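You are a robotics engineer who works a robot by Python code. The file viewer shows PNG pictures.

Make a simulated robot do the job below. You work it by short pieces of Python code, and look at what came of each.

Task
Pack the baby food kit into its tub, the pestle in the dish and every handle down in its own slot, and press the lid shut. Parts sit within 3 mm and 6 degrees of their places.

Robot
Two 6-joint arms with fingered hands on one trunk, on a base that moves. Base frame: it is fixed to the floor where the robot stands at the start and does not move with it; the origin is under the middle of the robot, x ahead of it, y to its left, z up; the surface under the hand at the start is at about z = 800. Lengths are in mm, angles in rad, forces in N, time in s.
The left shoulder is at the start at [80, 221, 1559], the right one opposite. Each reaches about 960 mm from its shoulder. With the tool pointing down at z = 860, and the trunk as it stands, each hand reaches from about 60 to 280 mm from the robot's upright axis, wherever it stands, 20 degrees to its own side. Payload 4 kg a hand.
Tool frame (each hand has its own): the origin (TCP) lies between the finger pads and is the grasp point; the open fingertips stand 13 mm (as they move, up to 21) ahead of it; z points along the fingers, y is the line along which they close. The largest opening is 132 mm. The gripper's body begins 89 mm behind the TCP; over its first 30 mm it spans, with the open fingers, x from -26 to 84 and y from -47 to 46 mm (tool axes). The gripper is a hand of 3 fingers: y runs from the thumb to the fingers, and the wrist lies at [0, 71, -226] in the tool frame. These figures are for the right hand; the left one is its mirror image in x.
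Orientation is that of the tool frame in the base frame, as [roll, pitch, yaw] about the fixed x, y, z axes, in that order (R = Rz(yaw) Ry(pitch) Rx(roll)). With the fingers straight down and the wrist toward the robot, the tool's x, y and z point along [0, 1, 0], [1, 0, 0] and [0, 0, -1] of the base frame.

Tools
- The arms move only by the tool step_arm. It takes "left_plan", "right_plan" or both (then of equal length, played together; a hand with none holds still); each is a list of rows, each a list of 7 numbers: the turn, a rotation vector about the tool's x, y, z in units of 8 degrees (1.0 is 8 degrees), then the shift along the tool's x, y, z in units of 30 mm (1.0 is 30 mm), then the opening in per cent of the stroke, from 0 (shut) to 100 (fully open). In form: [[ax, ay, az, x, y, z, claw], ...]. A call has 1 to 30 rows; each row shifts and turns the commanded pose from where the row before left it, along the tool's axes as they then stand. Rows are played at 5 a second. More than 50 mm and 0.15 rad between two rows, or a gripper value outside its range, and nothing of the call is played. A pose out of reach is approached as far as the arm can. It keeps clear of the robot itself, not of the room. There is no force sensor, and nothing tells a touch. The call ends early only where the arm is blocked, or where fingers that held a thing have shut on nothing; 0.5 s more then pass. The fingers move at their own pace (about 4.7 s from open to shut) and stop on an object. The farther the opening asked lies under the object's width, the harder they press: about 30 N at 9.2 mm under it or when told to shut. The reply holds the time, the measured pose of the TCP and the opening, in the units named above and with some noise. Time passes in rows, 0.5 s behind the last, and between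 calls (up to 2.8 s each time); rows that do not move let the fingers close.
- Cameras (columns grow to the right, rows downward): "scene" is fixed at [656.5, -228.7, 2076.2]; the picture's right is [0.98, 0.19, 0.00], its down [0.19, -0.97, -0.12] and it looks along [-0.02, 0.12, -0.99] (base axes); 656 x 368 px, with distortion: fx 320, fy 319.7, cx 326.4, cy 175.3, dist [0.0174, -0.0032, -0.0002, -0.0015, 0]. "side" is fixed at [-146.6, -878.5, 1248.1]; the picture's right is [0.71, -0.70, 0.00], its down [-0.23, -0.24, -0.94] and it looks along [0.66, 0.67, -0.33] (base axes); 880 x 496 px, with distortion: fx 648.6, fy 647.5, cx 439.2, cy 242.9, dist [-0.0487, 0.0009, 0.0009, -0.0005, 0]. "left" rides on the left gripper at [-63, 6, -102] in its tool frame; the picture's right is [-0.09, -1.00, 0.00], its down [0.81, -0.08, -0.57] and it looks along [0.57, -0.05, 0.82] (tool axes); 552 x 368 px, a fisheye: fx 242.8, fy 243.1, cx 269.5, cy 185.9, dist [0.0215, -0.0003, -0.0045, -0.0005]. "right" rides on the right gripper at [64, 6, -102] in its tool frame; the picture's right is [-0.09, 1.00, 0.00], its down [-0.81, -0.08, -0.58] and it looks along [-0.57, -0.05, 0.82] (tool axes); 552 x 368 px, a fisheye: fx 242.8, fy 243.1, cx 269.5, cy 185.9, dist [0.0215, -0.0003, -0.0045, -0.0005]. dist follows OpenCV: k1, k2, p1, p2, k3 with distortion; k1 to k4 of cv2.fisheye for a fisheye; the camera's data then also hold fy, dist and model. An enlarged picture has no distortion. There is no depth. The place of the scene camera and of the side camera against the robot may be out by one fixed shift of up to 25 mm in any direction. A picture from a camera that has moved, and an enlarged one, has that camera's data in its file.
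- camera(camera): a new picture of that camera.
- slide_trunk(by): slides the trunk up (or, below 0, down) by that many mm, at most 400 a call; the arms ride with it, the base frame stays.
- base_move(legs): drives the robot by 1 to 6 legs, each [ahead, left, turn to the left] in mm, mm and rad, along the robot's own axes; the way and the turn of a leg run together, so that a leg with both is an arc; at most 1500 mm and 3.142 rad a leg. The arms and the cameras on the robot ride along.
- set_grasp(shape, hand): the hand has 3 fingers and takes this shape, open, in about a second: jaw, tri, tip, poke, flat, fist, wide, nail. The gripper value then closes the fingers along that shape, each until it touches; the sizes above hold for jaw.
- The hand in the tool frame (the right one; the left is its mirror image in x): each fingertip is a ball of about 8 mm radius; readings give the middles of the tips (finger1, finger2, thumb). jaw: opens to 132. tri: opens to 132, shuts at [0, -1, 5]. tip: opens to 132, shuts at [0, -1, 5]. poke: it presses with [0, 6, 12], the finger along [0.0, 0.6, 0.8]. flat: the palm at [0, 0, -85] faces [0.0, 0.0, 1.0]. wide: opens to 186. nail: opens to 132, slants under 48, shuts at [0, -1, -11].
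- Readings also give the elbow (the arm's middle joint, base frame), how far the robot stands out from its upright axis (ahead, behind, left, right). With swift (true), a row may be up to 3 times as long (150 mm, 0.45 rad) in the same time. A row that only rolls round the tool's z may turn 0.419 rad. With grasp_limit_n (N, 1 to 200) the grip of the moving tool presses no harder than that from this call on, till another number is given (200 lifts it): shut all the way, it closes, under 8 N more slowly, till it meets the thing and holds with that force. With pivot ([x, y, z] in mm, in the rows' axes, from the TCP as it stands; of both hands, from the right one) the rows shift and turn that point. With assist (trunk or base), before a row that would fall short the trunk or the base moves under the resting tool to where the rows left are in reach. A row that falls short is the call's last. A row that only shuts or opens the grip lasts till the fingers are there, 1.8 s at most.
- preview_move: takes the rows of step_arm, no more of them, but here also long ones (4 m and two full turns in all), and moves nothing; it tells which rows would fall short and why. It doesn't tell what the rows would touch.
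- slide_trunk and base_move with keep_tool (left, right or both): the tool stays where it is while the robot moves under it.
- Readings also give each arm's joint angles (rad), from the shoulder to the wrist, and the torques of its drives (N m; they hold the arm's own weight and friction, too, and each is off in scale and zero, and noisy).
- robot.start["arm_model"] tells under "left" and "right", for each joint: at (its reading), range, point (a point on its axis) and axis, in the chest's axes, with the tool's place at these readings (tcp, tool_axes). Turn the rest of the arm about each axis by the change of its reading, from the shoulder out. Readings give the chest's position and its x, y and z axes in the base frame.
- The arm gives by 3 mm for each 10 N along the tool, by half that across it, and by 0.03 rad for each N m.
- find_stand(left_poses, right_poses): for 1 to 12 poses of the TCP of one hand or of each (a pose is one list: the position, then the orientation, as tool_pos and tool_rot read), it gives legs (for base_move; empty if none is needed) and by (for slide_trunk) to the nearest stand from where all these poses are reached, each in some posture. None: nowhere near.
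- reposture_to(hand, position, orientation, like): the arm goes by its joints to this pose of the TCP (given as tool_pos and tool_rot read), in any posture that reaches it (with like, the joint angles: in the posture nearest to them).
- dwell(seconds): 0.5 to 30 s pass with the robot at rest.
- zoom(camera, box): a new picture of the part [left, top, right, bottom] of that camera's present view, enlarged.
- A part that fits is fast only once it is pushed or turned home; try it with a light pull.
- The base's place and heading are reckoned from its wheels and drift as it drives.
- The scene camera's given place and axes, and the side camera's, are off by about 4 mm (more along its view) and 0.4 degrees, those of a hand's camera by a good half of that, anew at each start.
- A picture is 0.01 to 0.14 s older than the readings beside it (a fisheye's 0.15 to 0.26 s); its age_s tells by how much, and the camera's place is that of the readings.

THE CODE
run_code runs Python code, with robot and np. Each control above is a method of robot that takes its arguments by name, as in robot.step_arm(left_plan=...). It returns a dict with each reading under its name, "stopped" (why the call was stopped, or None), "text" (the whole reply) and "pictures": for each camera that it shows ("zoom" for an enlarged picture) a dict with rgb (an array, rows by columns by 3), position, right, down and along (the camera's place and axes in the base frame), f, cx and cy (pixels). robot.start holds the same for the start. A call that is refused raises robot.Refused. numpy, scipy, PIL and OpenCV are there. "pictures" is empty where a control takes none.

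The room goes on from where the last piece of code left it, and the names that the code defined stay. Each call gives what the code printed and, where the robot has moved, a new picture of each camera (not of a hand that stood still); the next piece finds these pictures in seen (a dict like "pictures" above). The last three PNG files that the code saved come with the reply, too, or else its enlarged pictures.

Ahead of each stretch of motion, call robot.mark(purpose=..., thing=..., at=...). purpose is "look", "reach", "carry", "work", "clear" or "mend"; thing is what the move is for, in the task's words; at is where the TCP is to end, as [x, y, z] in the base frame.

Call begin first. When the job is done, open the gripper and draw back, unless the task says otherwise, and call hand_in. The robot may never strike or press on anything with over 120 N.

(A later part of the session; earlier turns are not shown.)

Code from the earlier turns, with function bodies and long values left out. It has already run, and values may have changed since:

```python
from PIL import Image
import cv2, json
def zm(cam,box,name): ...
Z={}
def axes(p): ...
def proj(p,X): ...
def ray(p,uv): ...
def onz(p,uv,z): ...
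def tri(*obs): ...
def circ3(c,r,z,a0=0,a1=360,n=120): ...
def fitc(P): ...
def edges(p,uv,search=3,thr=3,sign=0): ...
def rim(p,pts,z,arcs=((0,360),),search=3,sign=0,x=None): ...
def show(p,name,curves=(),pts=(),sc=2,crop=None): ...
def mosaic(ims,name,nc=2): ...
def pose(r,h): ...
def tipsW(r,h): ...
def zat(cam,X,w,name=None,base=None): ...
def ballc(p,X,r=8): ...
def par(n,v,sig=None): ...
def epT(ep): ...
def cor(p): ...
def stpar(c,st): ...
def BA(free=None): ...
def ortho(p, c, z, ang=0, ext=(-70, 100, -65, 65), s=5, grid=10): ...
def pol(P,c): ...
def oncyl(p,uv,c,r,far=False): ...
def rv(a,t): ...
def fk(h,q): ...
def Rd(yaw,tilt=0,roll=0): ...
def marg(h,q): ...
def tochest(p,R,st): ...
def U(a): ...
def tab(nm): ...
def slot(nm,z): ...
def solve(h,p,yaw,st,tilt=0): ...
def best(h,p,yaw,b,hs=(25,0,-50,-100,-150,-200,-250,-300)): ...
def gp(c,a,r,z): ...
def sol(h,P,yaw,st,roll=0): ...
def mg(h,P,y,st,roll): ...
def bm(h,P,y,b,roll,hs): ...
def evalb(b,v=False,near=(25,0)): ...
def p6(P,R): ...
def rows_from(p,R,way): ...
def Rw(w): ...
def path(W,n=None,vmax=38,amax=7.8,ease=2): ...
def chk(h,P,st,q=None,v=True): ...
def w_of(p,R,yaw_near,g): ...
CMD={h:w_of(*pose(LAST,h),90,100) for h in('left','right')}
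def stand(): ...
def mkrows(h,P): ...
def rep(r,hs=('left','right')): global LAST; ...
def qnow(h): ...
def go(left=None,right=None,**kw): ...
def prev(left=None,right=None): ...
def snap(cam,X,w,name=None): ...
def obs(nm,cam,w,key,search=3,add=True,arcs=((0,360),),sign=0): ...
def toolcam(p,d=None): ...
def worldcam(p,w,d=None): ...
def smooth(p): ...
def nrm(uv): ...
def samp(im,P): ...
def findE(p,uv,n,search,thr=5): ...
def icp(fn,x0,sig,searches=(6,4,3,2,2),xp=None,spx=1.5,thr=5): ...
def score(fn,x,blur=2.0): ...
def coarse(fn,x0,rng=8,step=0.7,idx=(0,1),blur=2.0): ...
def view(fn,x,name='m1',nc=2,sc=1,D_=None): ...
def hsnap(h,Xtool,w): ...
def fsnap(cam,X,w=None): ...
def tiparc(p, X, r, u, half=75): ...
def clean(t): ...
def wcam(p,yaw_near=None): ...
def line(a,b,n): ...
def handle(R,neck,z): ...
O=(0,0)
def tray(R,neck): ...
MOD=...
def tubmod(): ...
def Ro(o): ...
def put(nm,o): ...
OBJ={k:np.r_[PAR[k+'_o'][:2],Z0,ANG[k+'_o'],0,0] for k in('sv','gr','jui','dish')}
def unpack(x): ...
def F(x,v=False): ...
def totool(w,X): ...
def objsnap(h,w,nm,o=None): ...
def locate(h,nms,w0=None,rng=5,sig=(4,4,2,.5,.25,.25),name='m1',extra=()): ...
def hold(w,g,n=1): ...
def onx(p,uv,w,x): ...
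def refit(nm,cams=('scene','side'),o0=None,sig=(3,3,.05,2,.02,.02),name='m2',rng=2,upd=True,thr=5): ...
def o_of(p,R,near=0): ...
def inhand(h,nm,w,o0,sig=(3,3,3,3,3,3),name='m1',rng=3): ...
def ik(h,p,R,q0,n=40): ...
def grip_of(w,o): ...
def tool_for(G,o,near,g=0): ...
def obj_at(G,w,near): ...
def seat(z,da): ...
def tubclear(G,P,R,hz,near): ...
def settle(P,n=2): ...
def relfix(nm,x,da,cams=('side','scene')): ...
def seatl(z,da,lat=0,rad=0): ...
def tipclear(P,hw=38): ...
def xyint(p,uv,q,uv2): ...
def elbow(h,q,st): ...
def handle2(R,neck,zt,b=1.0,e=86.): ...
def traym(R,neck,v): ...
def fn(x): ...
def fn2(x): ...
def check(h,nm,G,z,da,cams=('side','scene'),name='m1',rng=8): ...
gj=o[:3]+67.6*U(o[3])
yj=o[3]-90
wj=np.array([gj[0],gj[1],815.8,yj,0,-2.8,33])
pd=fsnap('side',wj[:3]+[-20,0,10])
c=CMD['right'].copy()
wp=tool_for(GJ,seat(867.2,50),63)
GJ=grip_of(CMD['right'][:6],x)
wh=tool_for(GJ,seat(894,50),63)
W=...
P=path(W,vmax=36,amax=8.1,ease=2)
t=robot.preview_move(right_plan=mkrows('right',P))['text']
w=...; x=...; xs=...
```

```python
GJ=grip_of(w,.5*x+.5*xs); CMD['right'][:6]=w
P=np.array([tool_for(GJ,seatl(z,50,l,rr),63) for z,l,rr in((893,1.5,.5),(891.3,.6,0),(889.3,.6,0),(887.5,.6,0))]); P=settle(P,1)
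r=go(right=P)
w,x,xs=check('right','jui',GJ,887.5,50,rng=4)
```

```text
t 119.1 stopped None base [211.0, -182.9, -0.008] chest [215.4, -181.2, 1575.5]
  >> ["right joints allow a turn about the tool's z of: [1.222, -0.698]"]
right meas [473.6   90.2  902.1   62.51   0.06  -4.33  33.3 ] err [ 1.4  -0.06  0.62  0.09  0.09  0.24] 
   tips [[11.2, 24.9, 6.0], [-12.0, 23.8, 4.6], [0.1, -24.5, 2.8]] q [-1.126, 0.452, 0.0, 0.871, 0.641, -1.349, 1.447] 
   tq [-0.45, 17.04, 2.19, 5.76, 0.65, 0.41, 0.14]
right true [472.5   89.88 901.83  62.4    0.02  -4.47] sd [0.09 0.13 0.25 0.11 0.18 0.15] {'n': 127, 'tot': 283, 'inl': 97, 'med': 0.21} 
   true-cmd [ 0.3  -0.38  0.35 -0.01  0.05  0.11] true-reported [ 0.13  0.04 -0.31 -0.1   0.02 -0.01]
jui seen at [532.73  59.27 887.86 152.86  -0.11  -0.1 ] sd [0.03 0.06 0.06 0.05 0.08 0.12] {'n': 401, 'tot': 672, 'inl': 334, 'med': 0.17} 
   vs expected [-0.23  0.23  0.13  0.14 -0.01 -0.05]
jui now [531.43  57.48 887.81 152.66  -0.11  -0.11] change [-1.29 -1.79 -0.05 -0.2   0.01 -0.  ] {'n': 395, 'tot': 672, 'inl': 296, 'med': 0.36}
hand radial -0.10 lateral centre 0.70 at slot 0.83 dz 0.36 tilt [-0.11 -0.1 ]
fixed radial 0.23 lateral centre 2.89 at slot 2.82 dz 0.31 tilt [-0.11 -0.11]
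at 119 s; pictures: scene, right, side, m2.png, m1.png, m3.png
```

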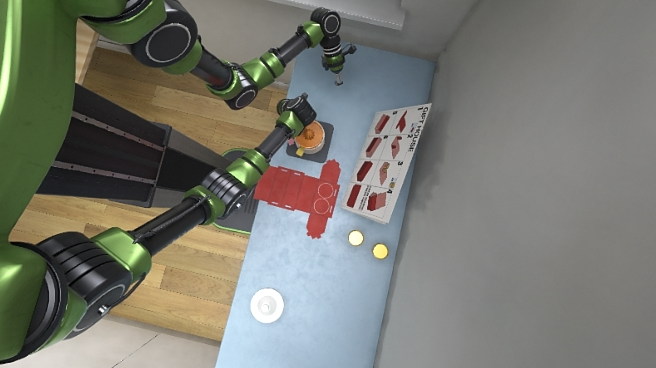

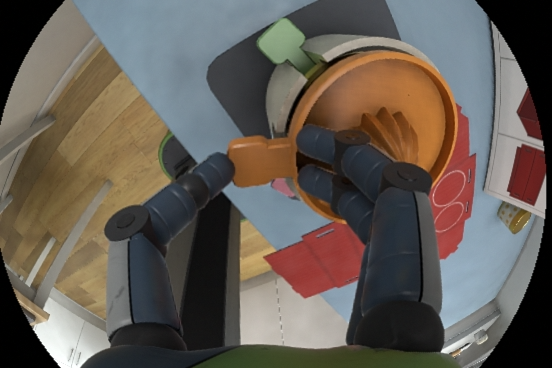

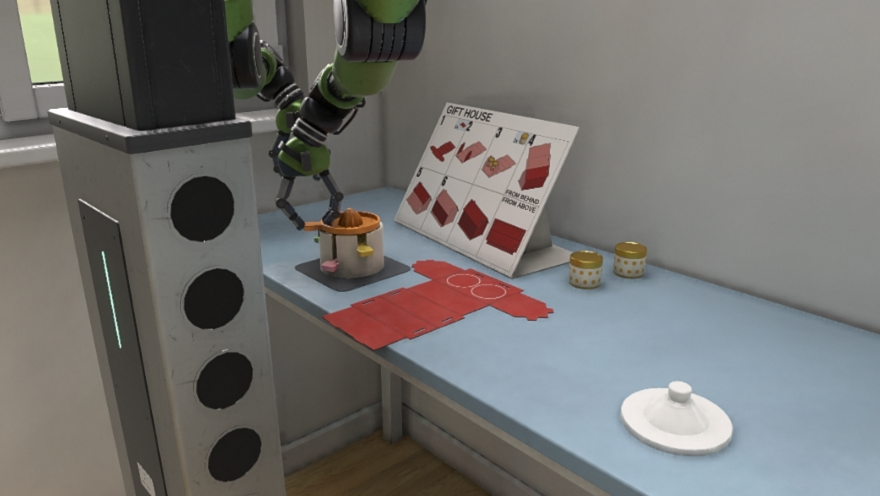

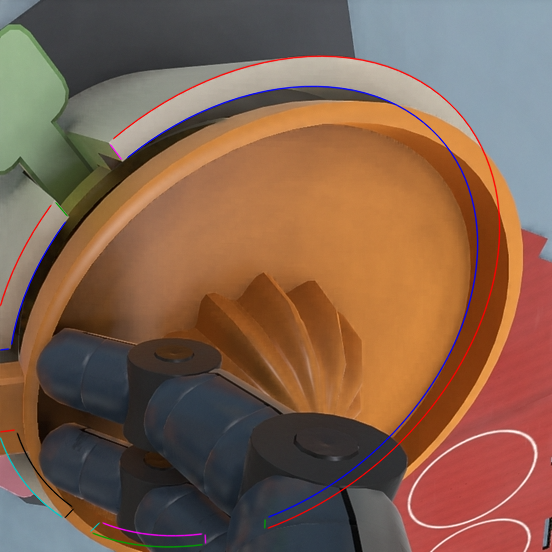

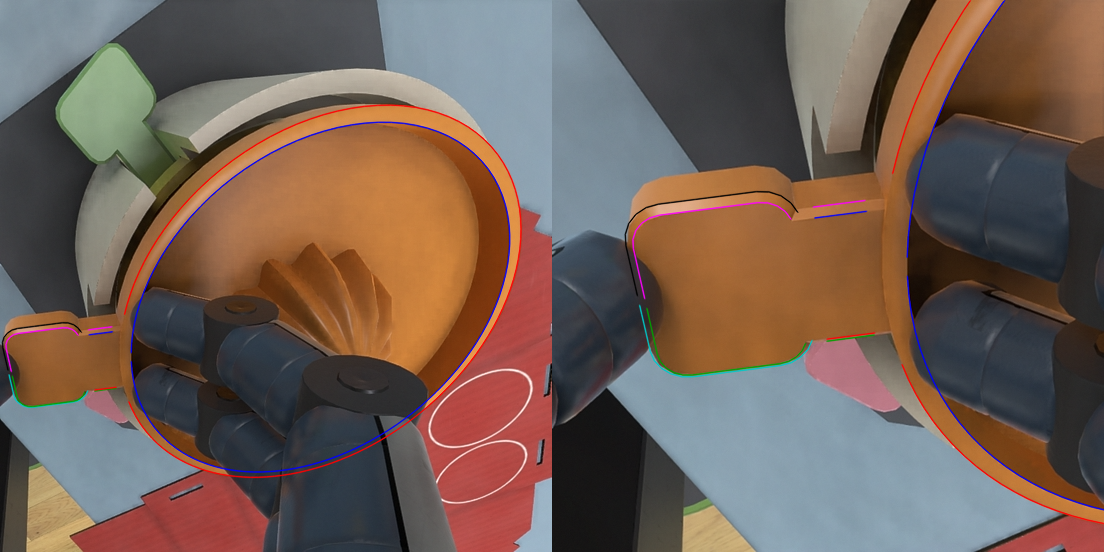

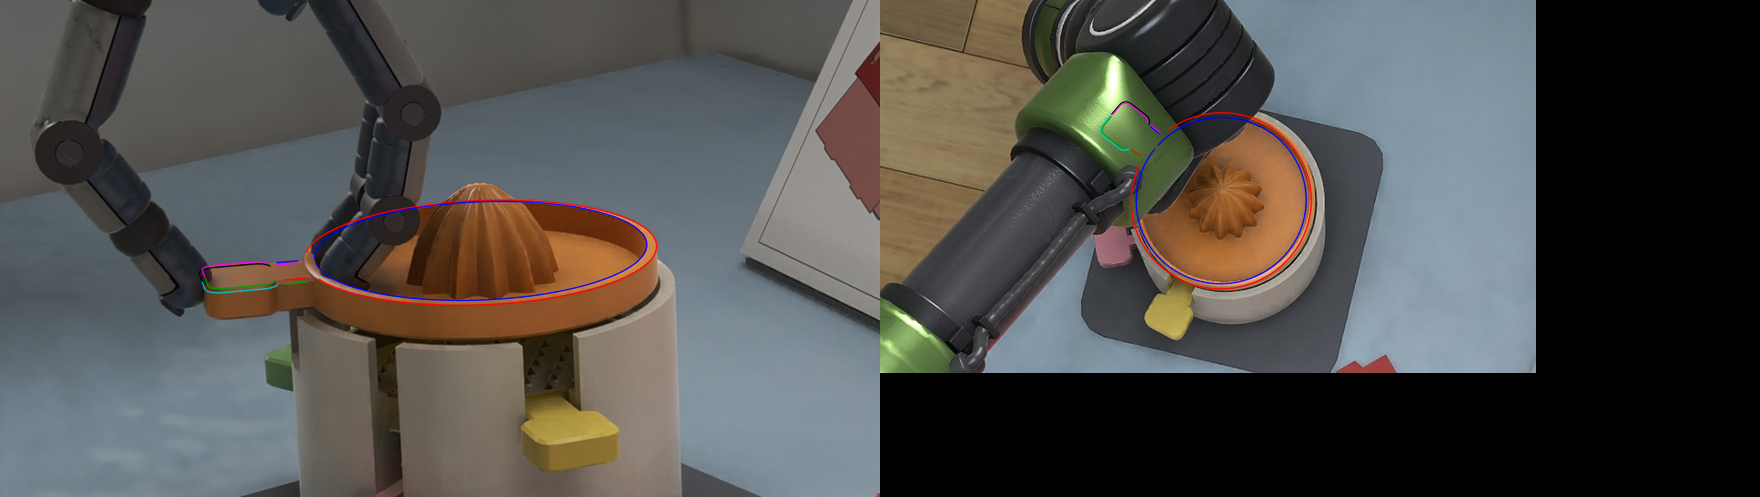

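```python
P=np.array([tool_for(GJ,seatl(z,50,l),63) for z,l in((886.8,0),(885.3,0),(883.5,0),(881.8,0))]); P=settle(P,1)
r=go(right=P)
w,x,xs=check('right','jui',GJ,881.8,50,rng=4)
```

```text
t 120.2 stopped None base [211.0, -182.9, -0.008] chest [215.4, -181.1, 1575.5]
  >> ["right joints allow a turn about the tool's z of: [1.222, -0.524]"]
right meas [472.8   90.8  896.6   62.51   0.06  -4.33  33.3 ] err [0.32 0.01 0.82 0.09 0.09 0.24] 
   tips [[11.2, 24.9, 6.0], [-12.0, 23.8, 4.6], [0.1, -24.5, 2.8]] q [-1.124, 0.459, 0.0, 0.845, 0.642, -1.333, 1.433] 
   tq [0.07, 16.93, 1.98, 5.89, 0.67, 0.36, 0.18]
right true [472.56  90.36 897.85  62.46   0.03  -4.44] sd [0.09 0.13 0.23 0.11 0.15 0.14] {'n': 134, 'tot': 283, 'inl': 113, 'med': 0.2} 
   true-cmd [ 0.08 -0.43  2.07  0.05  0.06  0.13] true-reported [-1.02  0.14 -1.14 -0.13 -0.02 -0.06]
jui seen at [532.81  59.83 883.87 152.91  -0.15  -0.13] sd [0.03 0.06 0.06 0.05 0.08 0.12] {'n': 395, 'tot': 672, 'inl': 327, 'med': 0.17} 
   vs expected [-0.23  0.24  0.15  0.13 -0.02 -0.07]
jui now [533.43  58.82 883.46 153.21  -0.2    0.43] change [ 0.62 -1.   -0.4   0.3  -0.05  0.56] {'n': 341, 'tot': 672, 'inl': 251, 'med': 0.39}
hand radial 0.08 lateral centre 0.17 at slot 0.35 dz 2.07 tilt [-0.15 -0.13]
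fixed radial -0.93 lateral centre 0.77 at slot 1.26 dz 1.66 tilt [-0.2   0.43]
at 120 s; pictures: scene, right, side, m2.png, m1.png, m3.png
```

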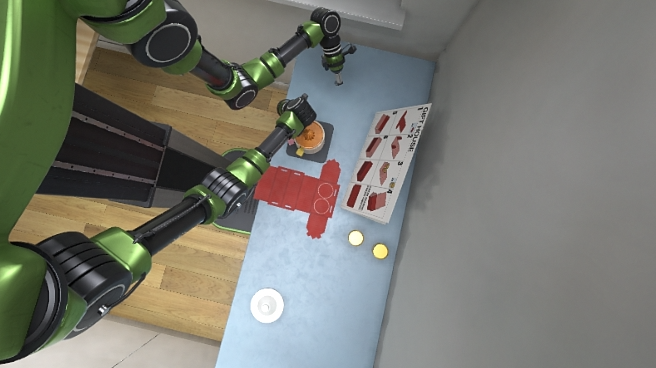

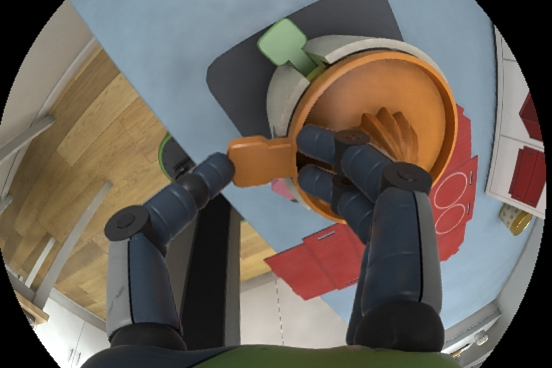

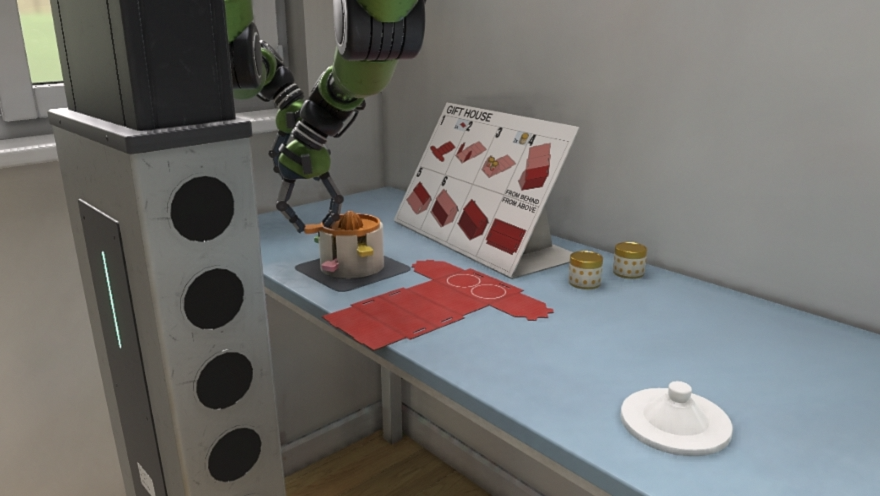

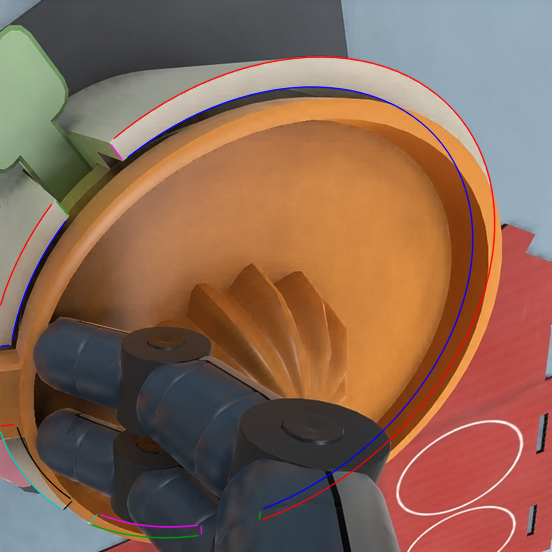

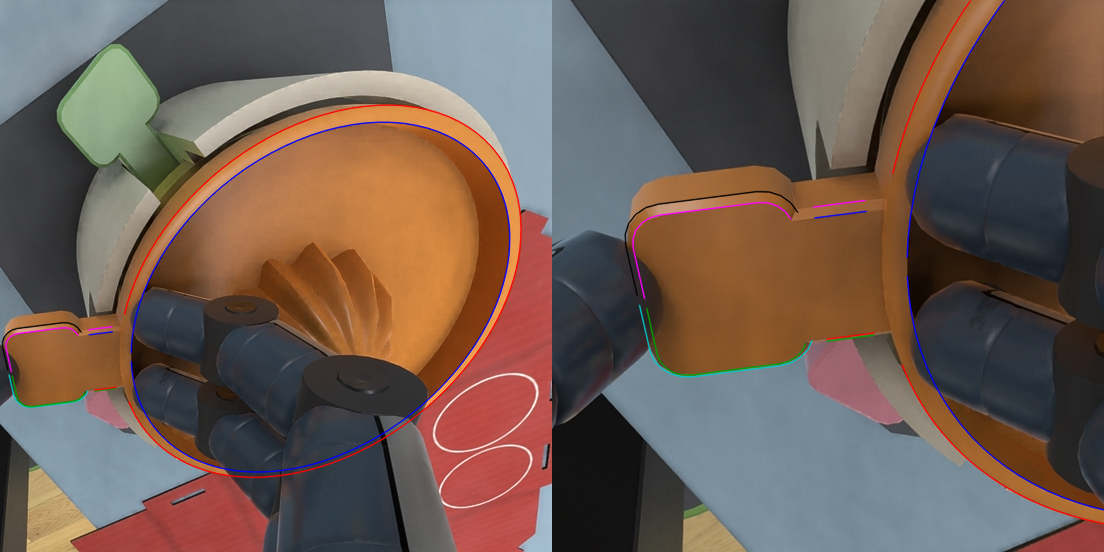

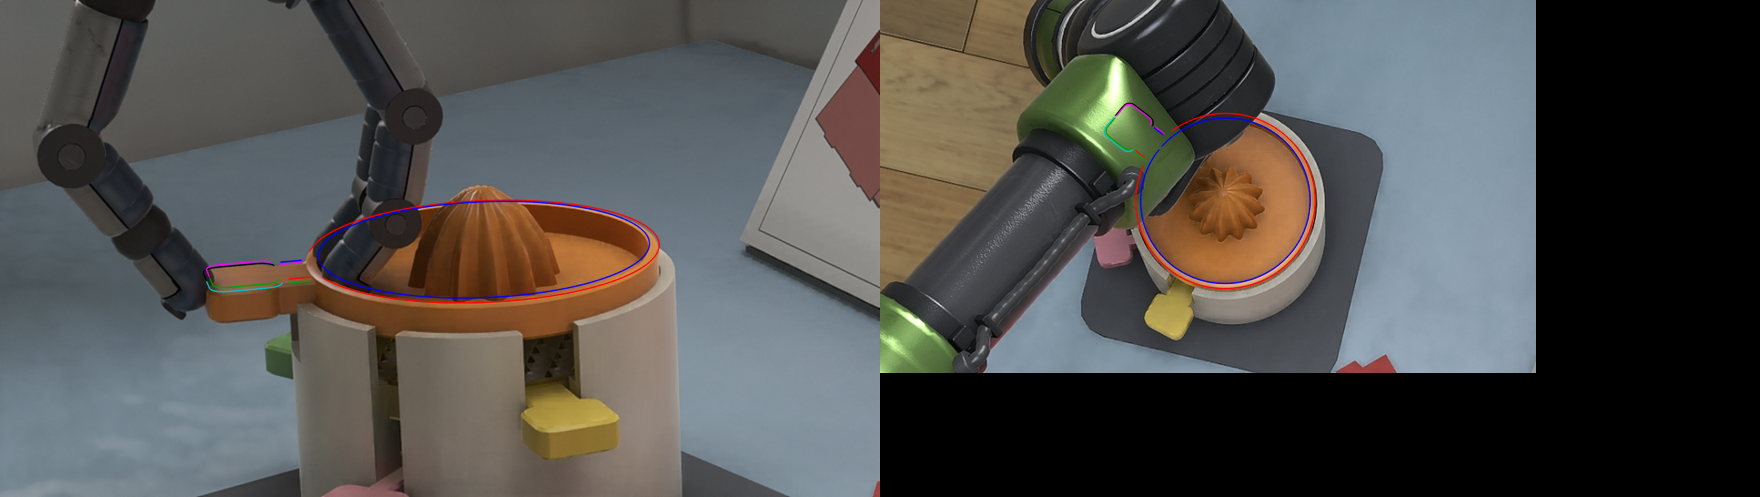

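```python
P=np.array([tool_for(GJ,seatl(z,50,-.1),63) for z in(880.5,878.7,877)])
r=go(right=settle(P,1))
w,x,xs=check('right','jui',GJ,877,50,rng=3)
if x[2]<880.5 and np.abs(x[4:]).max()<.8:
    P=settle(path([CMD['right'],tool_for(GJ,seatl(866.8,50,-.1),63)],vmax=6),1)
    r=go(right=P)
    w,x,xs=check('right','jui',GJ,867.2,50,rng=3)
```

```text
t 121.0 stopped None base [211.0, -182.9, -0.008] chest [215.4, -181.1, 1575.5]
  >> ["right joints allow a turn about the tool's z of: [1.222, -0.524]"]
right meas [473.    90.1  892.1   62.51   0.06  -4.33  33.3 ] err [ 0.48 -0.78  1.12  0.09  0.09  0.24] 
   tips [[11.2, 24.9, 6.0], [-12.0, 23.8, 4.6], [0.1, -24.5, 2.8]] q [-1.124, 0.468, 0.0, 0.815, 0.646, -1.318, 1.421] 
   tq [-0.24, 17.06, 2.26, 5.65, 0.74, 0.4, 0.12]
right true [472.82  90.49 893.08  62.44  -0.08  -4.48] sd [0.08 0.12 0.19 0.1  0.12 0.09] {'n': 183, 'tot': 283, 'inl': 146, 'med': 0.18} 
   true-cmd [ 0.3  -0.39  2.1   0.03 -0.05  0.1 ] true-reported [-1.05  0.66 -0.54 -0.13 -0.1  -0.01]
jui seen at [533.01  59.91 879.28 152.87  -0.     0.  ] sd [0.03 0.06 0.06 0.05 0.08 0.12] {'n': 399, 'tot': 672, 'inl': 331, 'med': 0.18} 
   vs expected [-0.28  0.25  0.29  0.12  0.09 -0.04]
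jui now [533.43  59.25 878.81 153.41  -0.57   0.53] change [ 0.42 -0.66 -0.47  0.53 -0.56  0.53] {'n': 380, 'tot': 672, 'inl': 293, 'med': 0.35}
hand radial -0.06 lateral centre -0.00 at slot 0.14 dz 2.28 tilt [-0.  0.]
fixed radial -0.73 lateral centre 0.39 at slot 1.08 dz 1.81 tilt [-0.57  0.53]
t 122.2 stopped None base [211.0, -182.9, -0.008] chest [215.5, -181.0, 1575.5]
  >> ["right joints allow a turn about the tool's z of: [1.222, -0.349]"]
right meas [472.4   91.3  882.    62.39   0.06  -4.33  33.3 ] err [-0.12  0.42  1.22 -0.02  0.09  0.24] 
   tips [[11.2, 24.9, 6.0], [-12.0, 23.8, 4.6], [0.1, -24.5, 2.8]] q [-1.126, 0.492, 0.0, 0.742, 0.654, -1.278, 1.391] 
   tq [-0.36, 17.78, 2.28, 5.68, 0.69, 0.33, 0.16]
right true [472.72  90.59 882.8   62.56  -0.15  -4.51] sd [0.07 0.11 0.15 0.1  0.09 0.08] {'n': 231, 'tot': 283, 'inl': 221, 'med': 0.17} 
   true-cmd [ 0.2  -0.29  2.03  0.15 -0.12  0.07] true-reported [ 0.03  0.4   0.43 -0.03 -0.2  -0.19]
jui seen at [532.96  60.14 869.17 153.02   0.17   0.06] sd [0.03 0.06 0.06 0.06 0.08 0.13] {'n': 368, 'tot': 672, 'inl': 295, 'med': 0.2} 
   vs expected [-0.29  0.27  0.43  0.15  0.24 -0.05]
jui now [533.51  59.67 868.83 153.38  -0.01   0.48] change [ 0.55 -0.47 -0.34  0.36 -0.17  0.41] {'n': 323, 'tot': 672, 'inl': 235, 'med': 0.38}
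hand radial 0.09 lateral centre -0.18 at slot 0.11 dz 1.97 tilt [0.17 0.06]
fixed radial -0.61 lateral centre -0.01 at slot 0.64 dz 1.63 tilt [-0.01  0.48]
at 122 s; pictures: scene, right, side, m2.png, m1.png, m3.png
```

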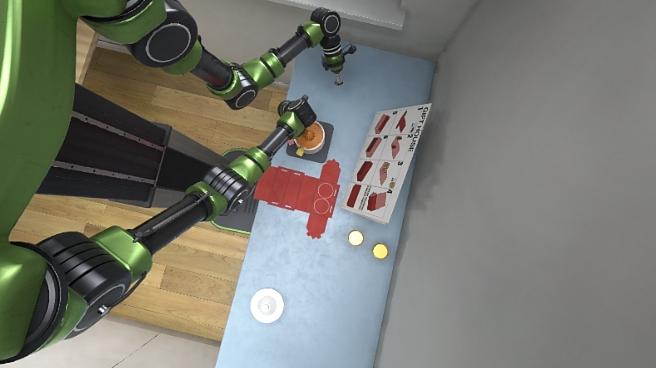

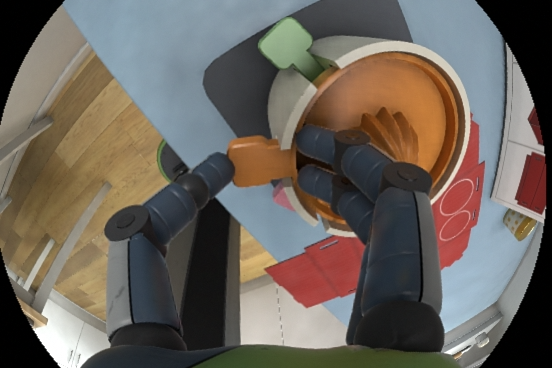

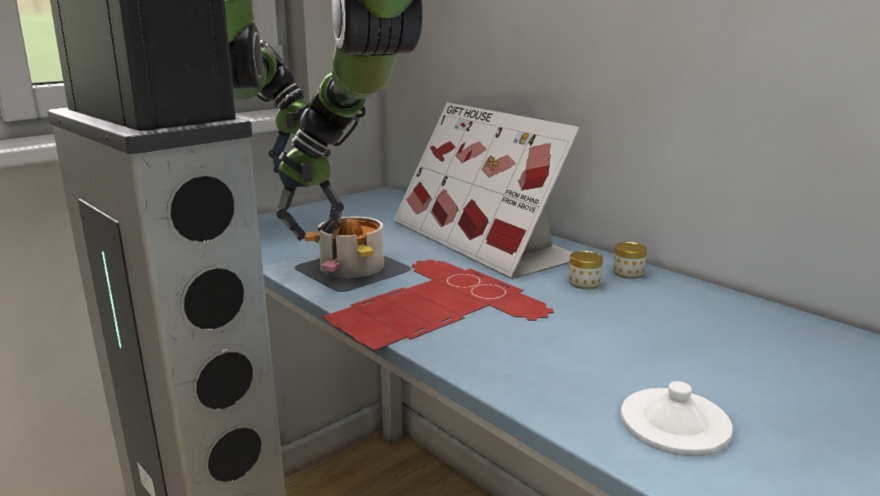

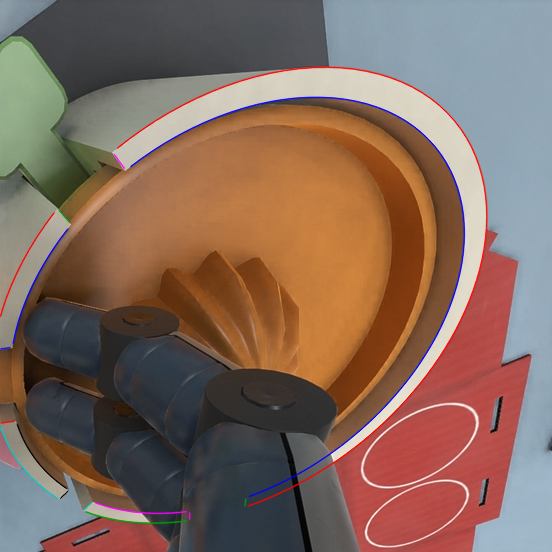

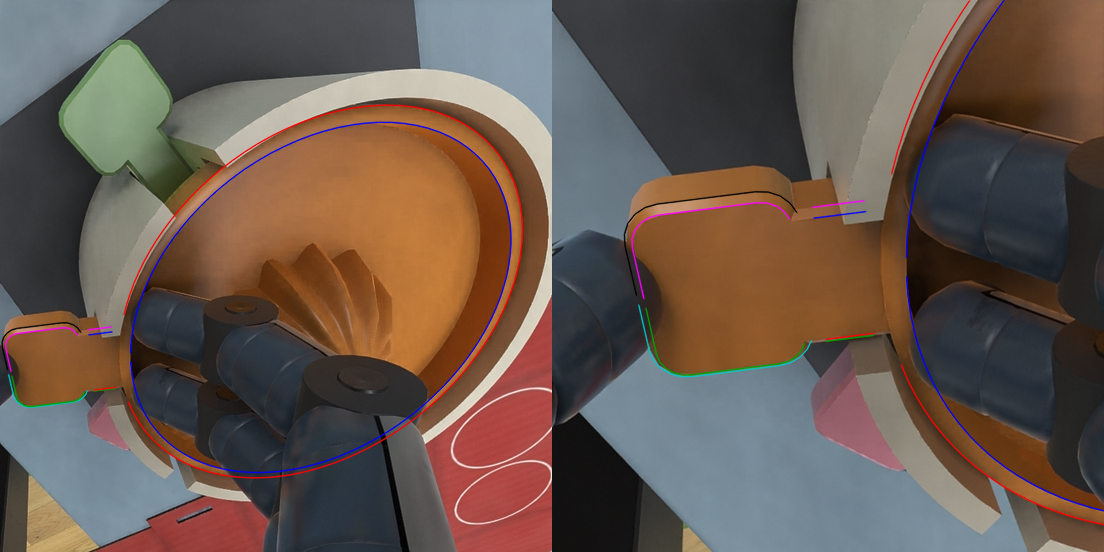

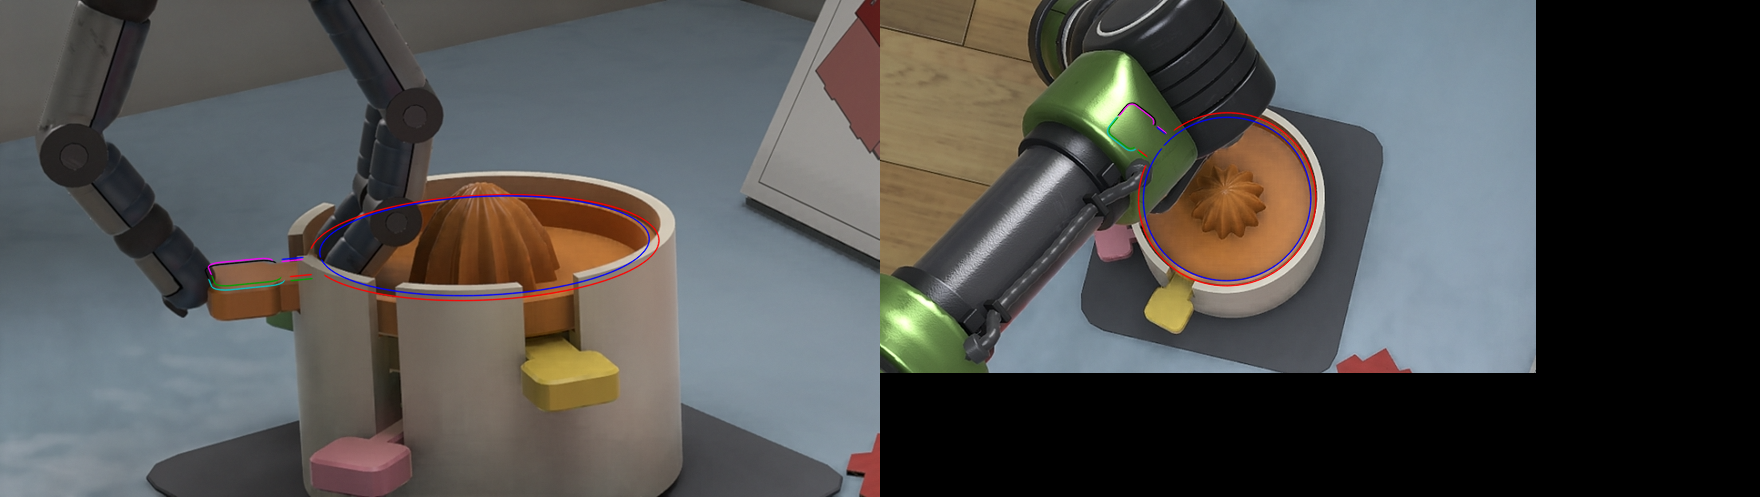

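```python
refit('lid',sig=(3,3,1,.01,.02,.02),name=None,rng=4)
c=CMD['right'].copy(); c[2]-=1.2; c1=c.copy(); c1[2]+=1.5; c1[6]=32; up=c1.copy(); up[2]=926
P1=np.vstack([[c],[c],[c1],[c1],path([c1,up],vmax=22,ease=1)])
o=OBJ['lid']; yl=-15; gl=o[:3]-Rd(yl)@[0,2,0]
P2=settle(path([up,[474,20,932,56,0,-4,32],[520,-300,915,15,0,-6,30],[508,-540,895,-12,0,-2,28],[gl[0],gl[1],874,yl,0,0,27]],vmax=44,amax=8,ease=2),4)
Q=chk('right',np.vstack([P1,P2]),stand(),qnow('right')); print(len(P1),len(P2))
t=robot.preview_move(right_plan=mkrows('right',np.vstack([P1[3:],P2[:-4]])))['text']; print(t)
if t.startswith('every row'):
    robot.mark(purpose='clear',thing='juicer',at=[float(v) for v in up[:3]])
    r=go(right=P1)
    if r['stopped'] is None and r['right_gripper_width']>39:
        robot.mark(purpose='reach',thing='lid',at=[float(gl[0]),float(gl[1]),848])
        r=go(right=P2)
        refit('tub',name=None,upd=False); refit('jui',o0=seat(867.2,50),sig=(1,1,1,1,.5,.5),name='m2',rng=1)
        w,ps=locate('right',['lid'],rng=7,sig=(4,4,2,.2,.15,.15))
```

```text
lid now [ 501.74 -607.54  801.76   -2.3     0.01   -0.  ] change [-0.06  0.03  0.11 -0.    0.01 -0.  ] {'n': 399, 'tot': 440, 'inl': 356, 'med': 0.15}
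right rows 31 worst (np.float64(0.17), 6, 30) end [0.17 6.  ] min j4 0.72 max step [0.19 0.12 0.16 0.01 0.05 0.08]
8 23
every row is in reach
right fingertips at the last pose, as now bent (base frame): [[508.0, -632.0, 869.0], [485.0, -625.0, 869.0], [509.0, -582.0, 871.0]]
t 124.3 stopped None base [211.0, -182.9, -0.008] chest [215.4, -181.2, 1575.5]
  >> ["right joints allow a turn about the tool's z of: [1.222, -1.047]"]
right meas [472.9   92.3  925.2   62.5    0.17  -4.39  42.4 ] err [ 0.38  1.42 -0.8   0.08  0.21  0.18] 
   tips [[11.8, 29.8, 4.2], [-11.9, 29.3, 4.6], [0.0, -29.6, 4.0]] q [-1.126, 0.424, 0.0, 0.99, 0.628, -1.422, 1.501] 
   tq [-0.19, 16.42, 2.43, 6.24, 0.64, 0.23, 0.2]
t 129.7 stopped None base [211.0, -182.9, -0.008] chest [214.5, -183.0, 1574.5]
  >> ["right joints allow a turn about the tool's z of: [1.92, -0.349]"]
right meas [ 501.1  -605.4   873.5   -15.18   -0.11   -0.03   36.1 ] err [-1.15  0.21 -0.5  -0.18 -0.11 -0.03] 
   tips [[12.3, 25.9, 5.4], [-11.6, 26.3, 6.0], [-0.1, -26.9, 4.0]] q [0.949, -0.099, 0.0, 1.492, 0.539, -1.841, 0.906] 
   tq [-0.56, 6.19, 2.42, 6.02, 0.64, 0.09, 0.12]
tub now [532.96  59.88 801.44 102.73   0.03   0.02] change [ 0.   -0.05  0.    0.    0.    0.  ] {'n': 566, 'tot': 566, 'inl': 553, 'med': 0.19}
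jui now [532.5   60.28 867.2  152.94   0.    -0.15] change [-0.46  0.34 -0.    0.21  0.   -0.15] {'n': 539, 'tot': 672, 'inl': 434, 'med': 0.35}
right true [ 503.26 -605.03  874.5   -15.     -0.2    -0.15] sd [0.15 0.17 0.13 0.2  0.12 0.13] {'n': 179, 'tot': 220, 'inl': 160, 'med': 0.15} 
   true-cmd [ 1.01  0.58  0.5   0.   -0.2  -0.15] true-reported [ 1.38  0.27 -0.59  0.04 -0.01 -0.04]
at 130 s; pictures: scene, right, side, m2.png, m1.png
```

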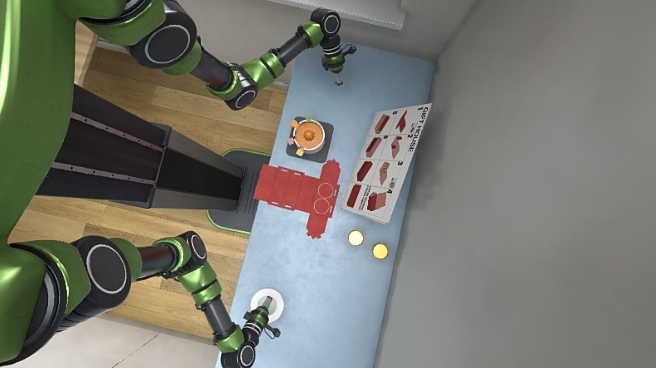

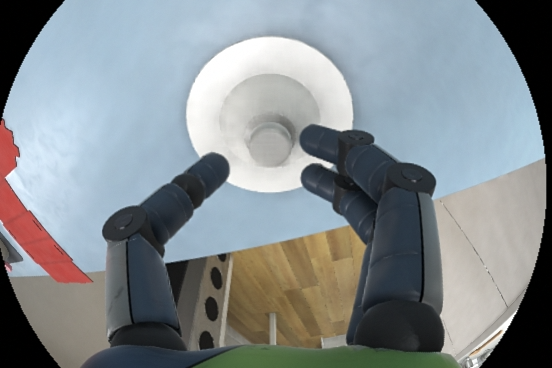

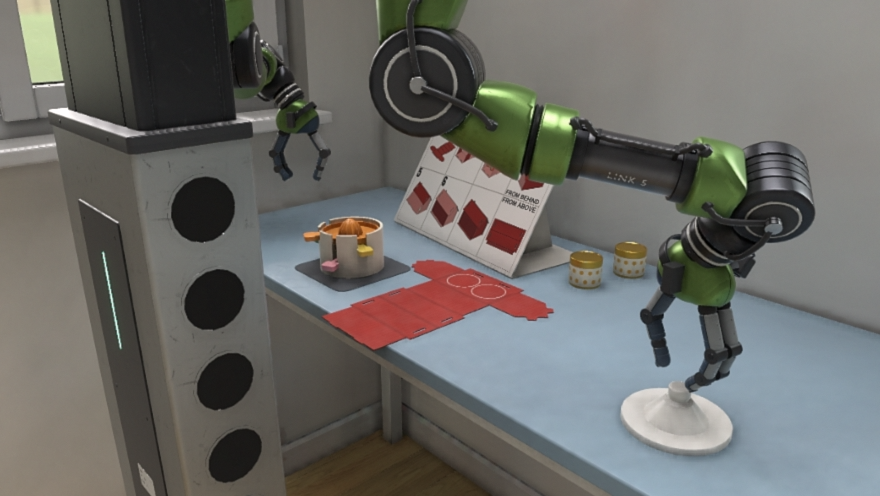

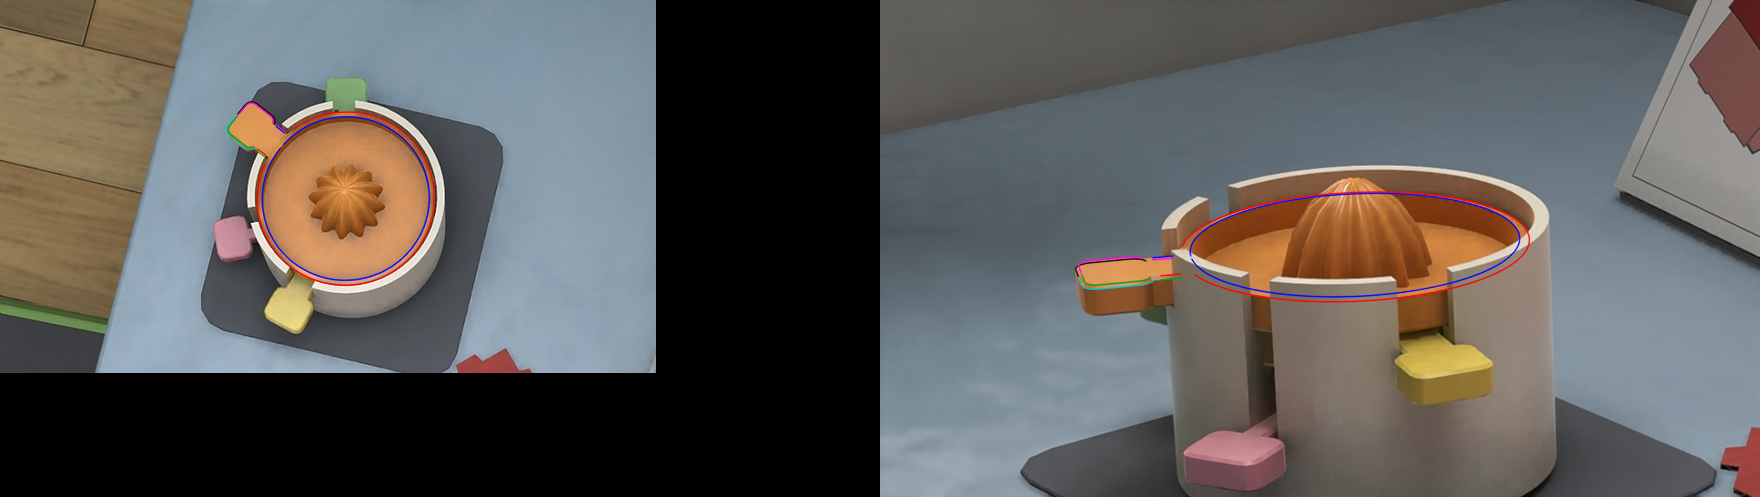

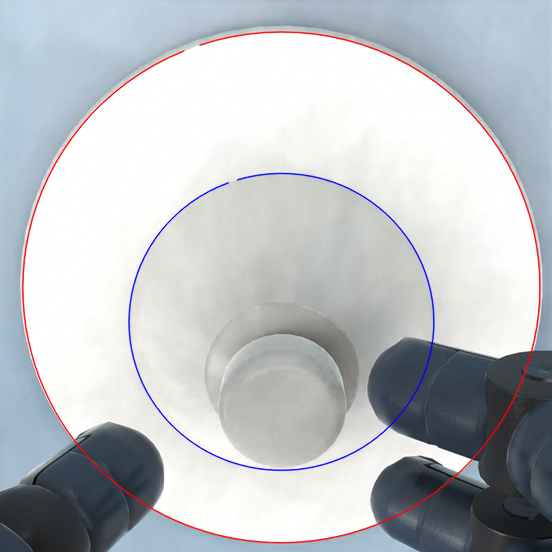

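```python
def vert(p,c,ext=(-70,70,795,860),s=8):
    d=np.array(c[:2])-p['position'][:2]; d/=np.linalg.norm(d); u=np.array([d[1],-d[0]])
    xs=np.arange(ext[0],ext[1],1/s); zs=np.arange(ext[3],ext[2],-1/s); X,Zz=np.meshgrid(xs,zs)
    uv=proj(p,np.c_[c[0]+X.ravel()*u[0],c[1]+X.ravel()*u[1],Zz.ravel()]).astype(np.float32)
    im=cv2.remap(np.ascontiguousarray(p['rgb']),uv[:,0].reshape(X.shape),uv[:,1].reshape(X.shape),cv2.INTER_CUBIC); ov=im.copy()
    for x in range(ext[0],ext[1],10): cv2.line(ov,((x-ext[0])*s,0),((x-ext[0])*s,9999),(0,0,0),1); cv2.putText(ov,str(x),((x-ext[0])*s+1,10),0,.4,(0,0,255),1)
    for z in range(ext[2],ext[3],5): cv2.line(ov,(0,(ext[3]-z)*s),(9999,(ext[3]-z)*s),(0,0,0),1); cv2.putText(ov,str(z),(1,(ext[3]-z)*s-2),0,.4,(0,0,255),1)
    return cv2.addWeighted(im,.6,ov,.4,0)
Image.fromarray(vert(cor(Z['lid2_d1']),OBJ['lid'])).save('m1.png')
```

```text
at 130 s; pictures: m1.png
```

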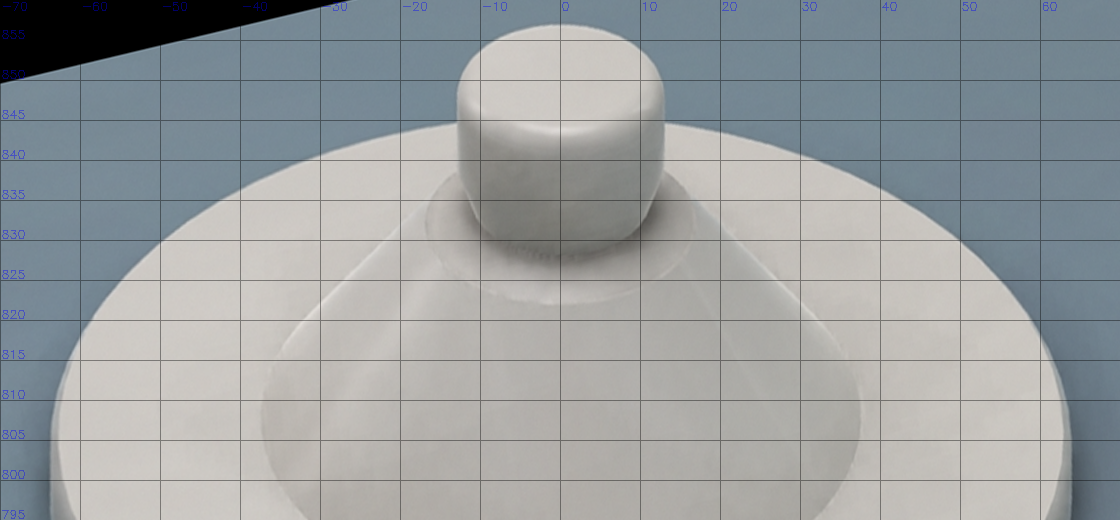

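```python
CMD['right'][:6]=w; wl=np.array([gl[0],gl[1],847,yl,0,-.6,27])
P=path([CMD['right'],wl],vmax=10); P=np.vstack([settle(P,2),hold(wl,0)])
r=go(right=P,grasp_limit_n=30)
def lidhand(w,o0,name='m1',sig=(3,3,3,.01,3,3),rng=3):
    p=worldcam(objsnap('right',w,'lid',o0),w); fn=lambda x:[(p,put('lid',x))]
    x=coarse(fn,o0,rng,.5,blur=3.); x=coarse(fn,x,rng,.5,idx=(2,0)); x=coarse(fn,x,rng,.5,idx=(2,1)); x,sd,info,D_=icp(fn,x,sig,(6,4,3,2,2),xp=o0)
    print('lid seen at',x,'sd',sd,info,'\n   vs expected',x-o0)
    if name: view(fn,x,name,nc=1)
    return x
MOD['lid']=[circ3(O,62.7,7.5,0,357,120),circ3(O,37.5,7.5,0,357,100)]
x=lidhand(CMD['right'][:6],OBJ['lid']); GL=grip_of(CMD['right'][:6],x)
pd=fsnap('side',wl[:3]+[0,0,-25])
```

```text
t 133.0 stopped None base [211.0, -182.9, -0.008] chest [214.3, -182.5, 1574.5]
  >> ["right joints allow a turn about the tool's z of: [1.92, -4.014]"]
right meas [ 502.6  -606.3   848.    -15.13   -0.06   -0.95   15.5 ] err [ 0.35 -0.69  1.   -0.13 -0.06 -0.35] 
   tips [[12.8, 14.9, 4.4], [-12.4, 15.9, 5.1], [0.4, -14.0, 3.2]] q [0.944, -0.082, 0.0, 1.396, 0.522, -1.761, 0.867] 
   tq [-0.16, 5.59, 2.36, 4.68, 0.65, 0.19, 0.17]
lid seen at [ 502.71 -607.46  802.21   -2.3    -0.95    1.84] sd [0.04 0.05 0.15 0.01 0.19 0.27] {'n': 150, 'tot': 220, 'inl': 128, 'med': 0.18} 
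   vs expected [ 0.97  0.08  0.45  0.   -0.96  1.84]
at 133 s; pictures: scene, right, side, m1.png
```

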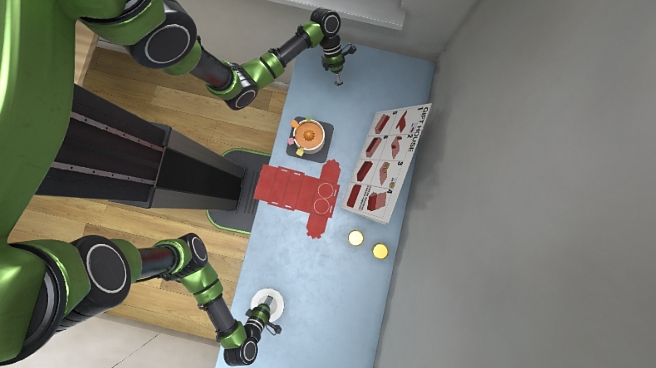

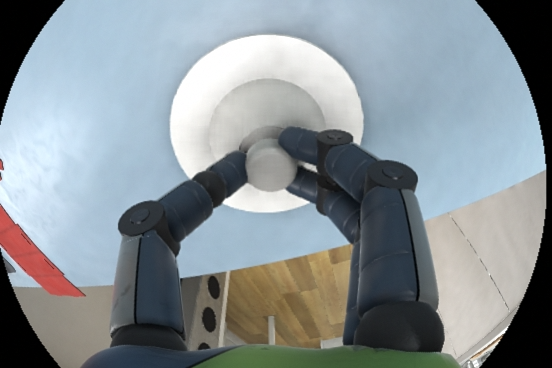

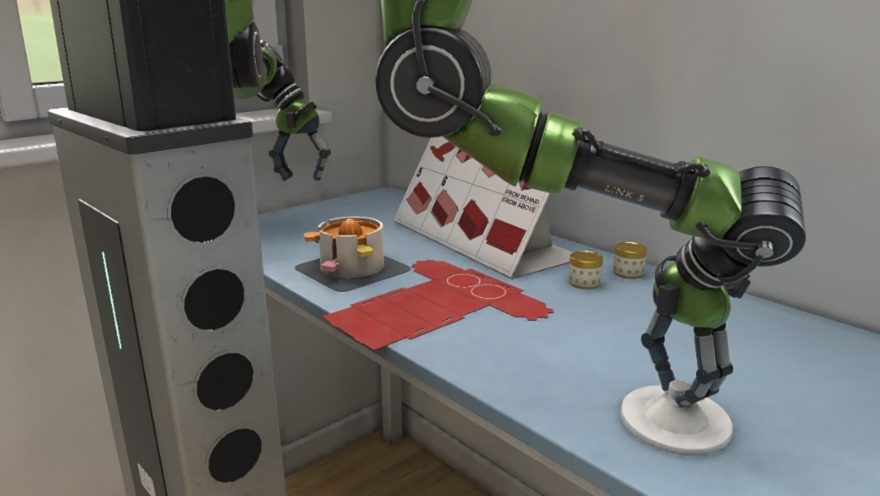

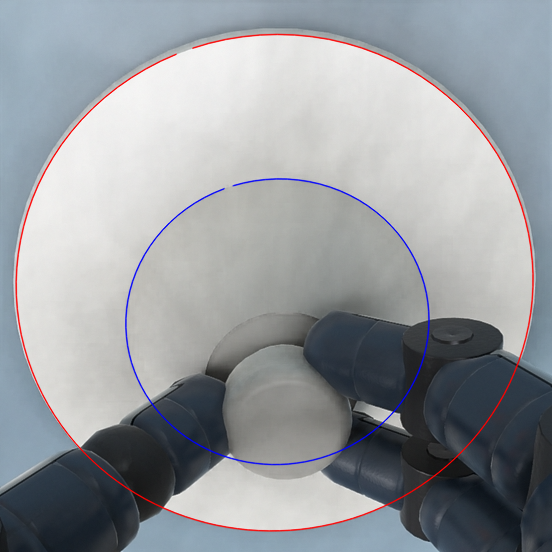

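```python
c=CMD['right'].copy()
robot.mark(purpose='carry',thing='lid',at=[533,60,928])
P=settle(path([c,c+[1,8,26,0,0,0,0]],vmax=14),2); r=go(right=P)
wrp=wcam(hsnap('right',[0,0,0],100)); wt=CMD['right'][:6].copy(); wt[4:6]=wrp[4:6]; print(wrp)
x=lidhand(wt,obj_at(GL,wt,0))
xs=refit('lid',('side','scene'),o0=x,sig=(3,3,3,.01,3,3),name='m3',upd=False,rng=3)
```

```text
t 134.3 stopped None base [211.0, -182.9, -0.008] chest [214.6, -183.0, 1574.5]
  >> ["right joints allow a turn about the tool's z of: [1.92, -0.524]"]
right meas [ 502.3  -596.9   872.5   -15.07   -0.06   -0.38   15.9 ] err [-0.95  0.71 -0.5  -0.07 -0.06  0.22] 
   tips [[12.8, 14.9, 4.4], [-12.4, 15.9, 5.1], [0.4, -14.0, 3.2]] q [0.932, -0.119, 0.0, 1.508, 0.541, -1.824, 0.918] 
   tq [0.14, 6.38, 2.24, 6.11, 0.71, -0.12, 0.16]
[ 502.6  -596.98  871.69  -14.96   -0.14   -0.62]
lid seen at [ 504.09 -598.93  828.44   -2.3    -1.63    3.22] sd [0.04 0.05 0.16 0.01 0.2  0.29] {'n': 144, 'tot': 220, 'inl': 122, 'med': 0.17} 
   vs expected [ 0.49  0.52  0.23  0.   -0.81  1.37]
lid now [ 504.19 -597.4   827.57   -2.3    -1.46    3.07] change [ 0.1   1.53 -0.87  0.    0.17 -0.15] {'n': 310, 'tot': 440, 'inl': 267, 'med': 0.2}
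at 134 s; pictures: scene, right, side, m1.png, m3.png
```

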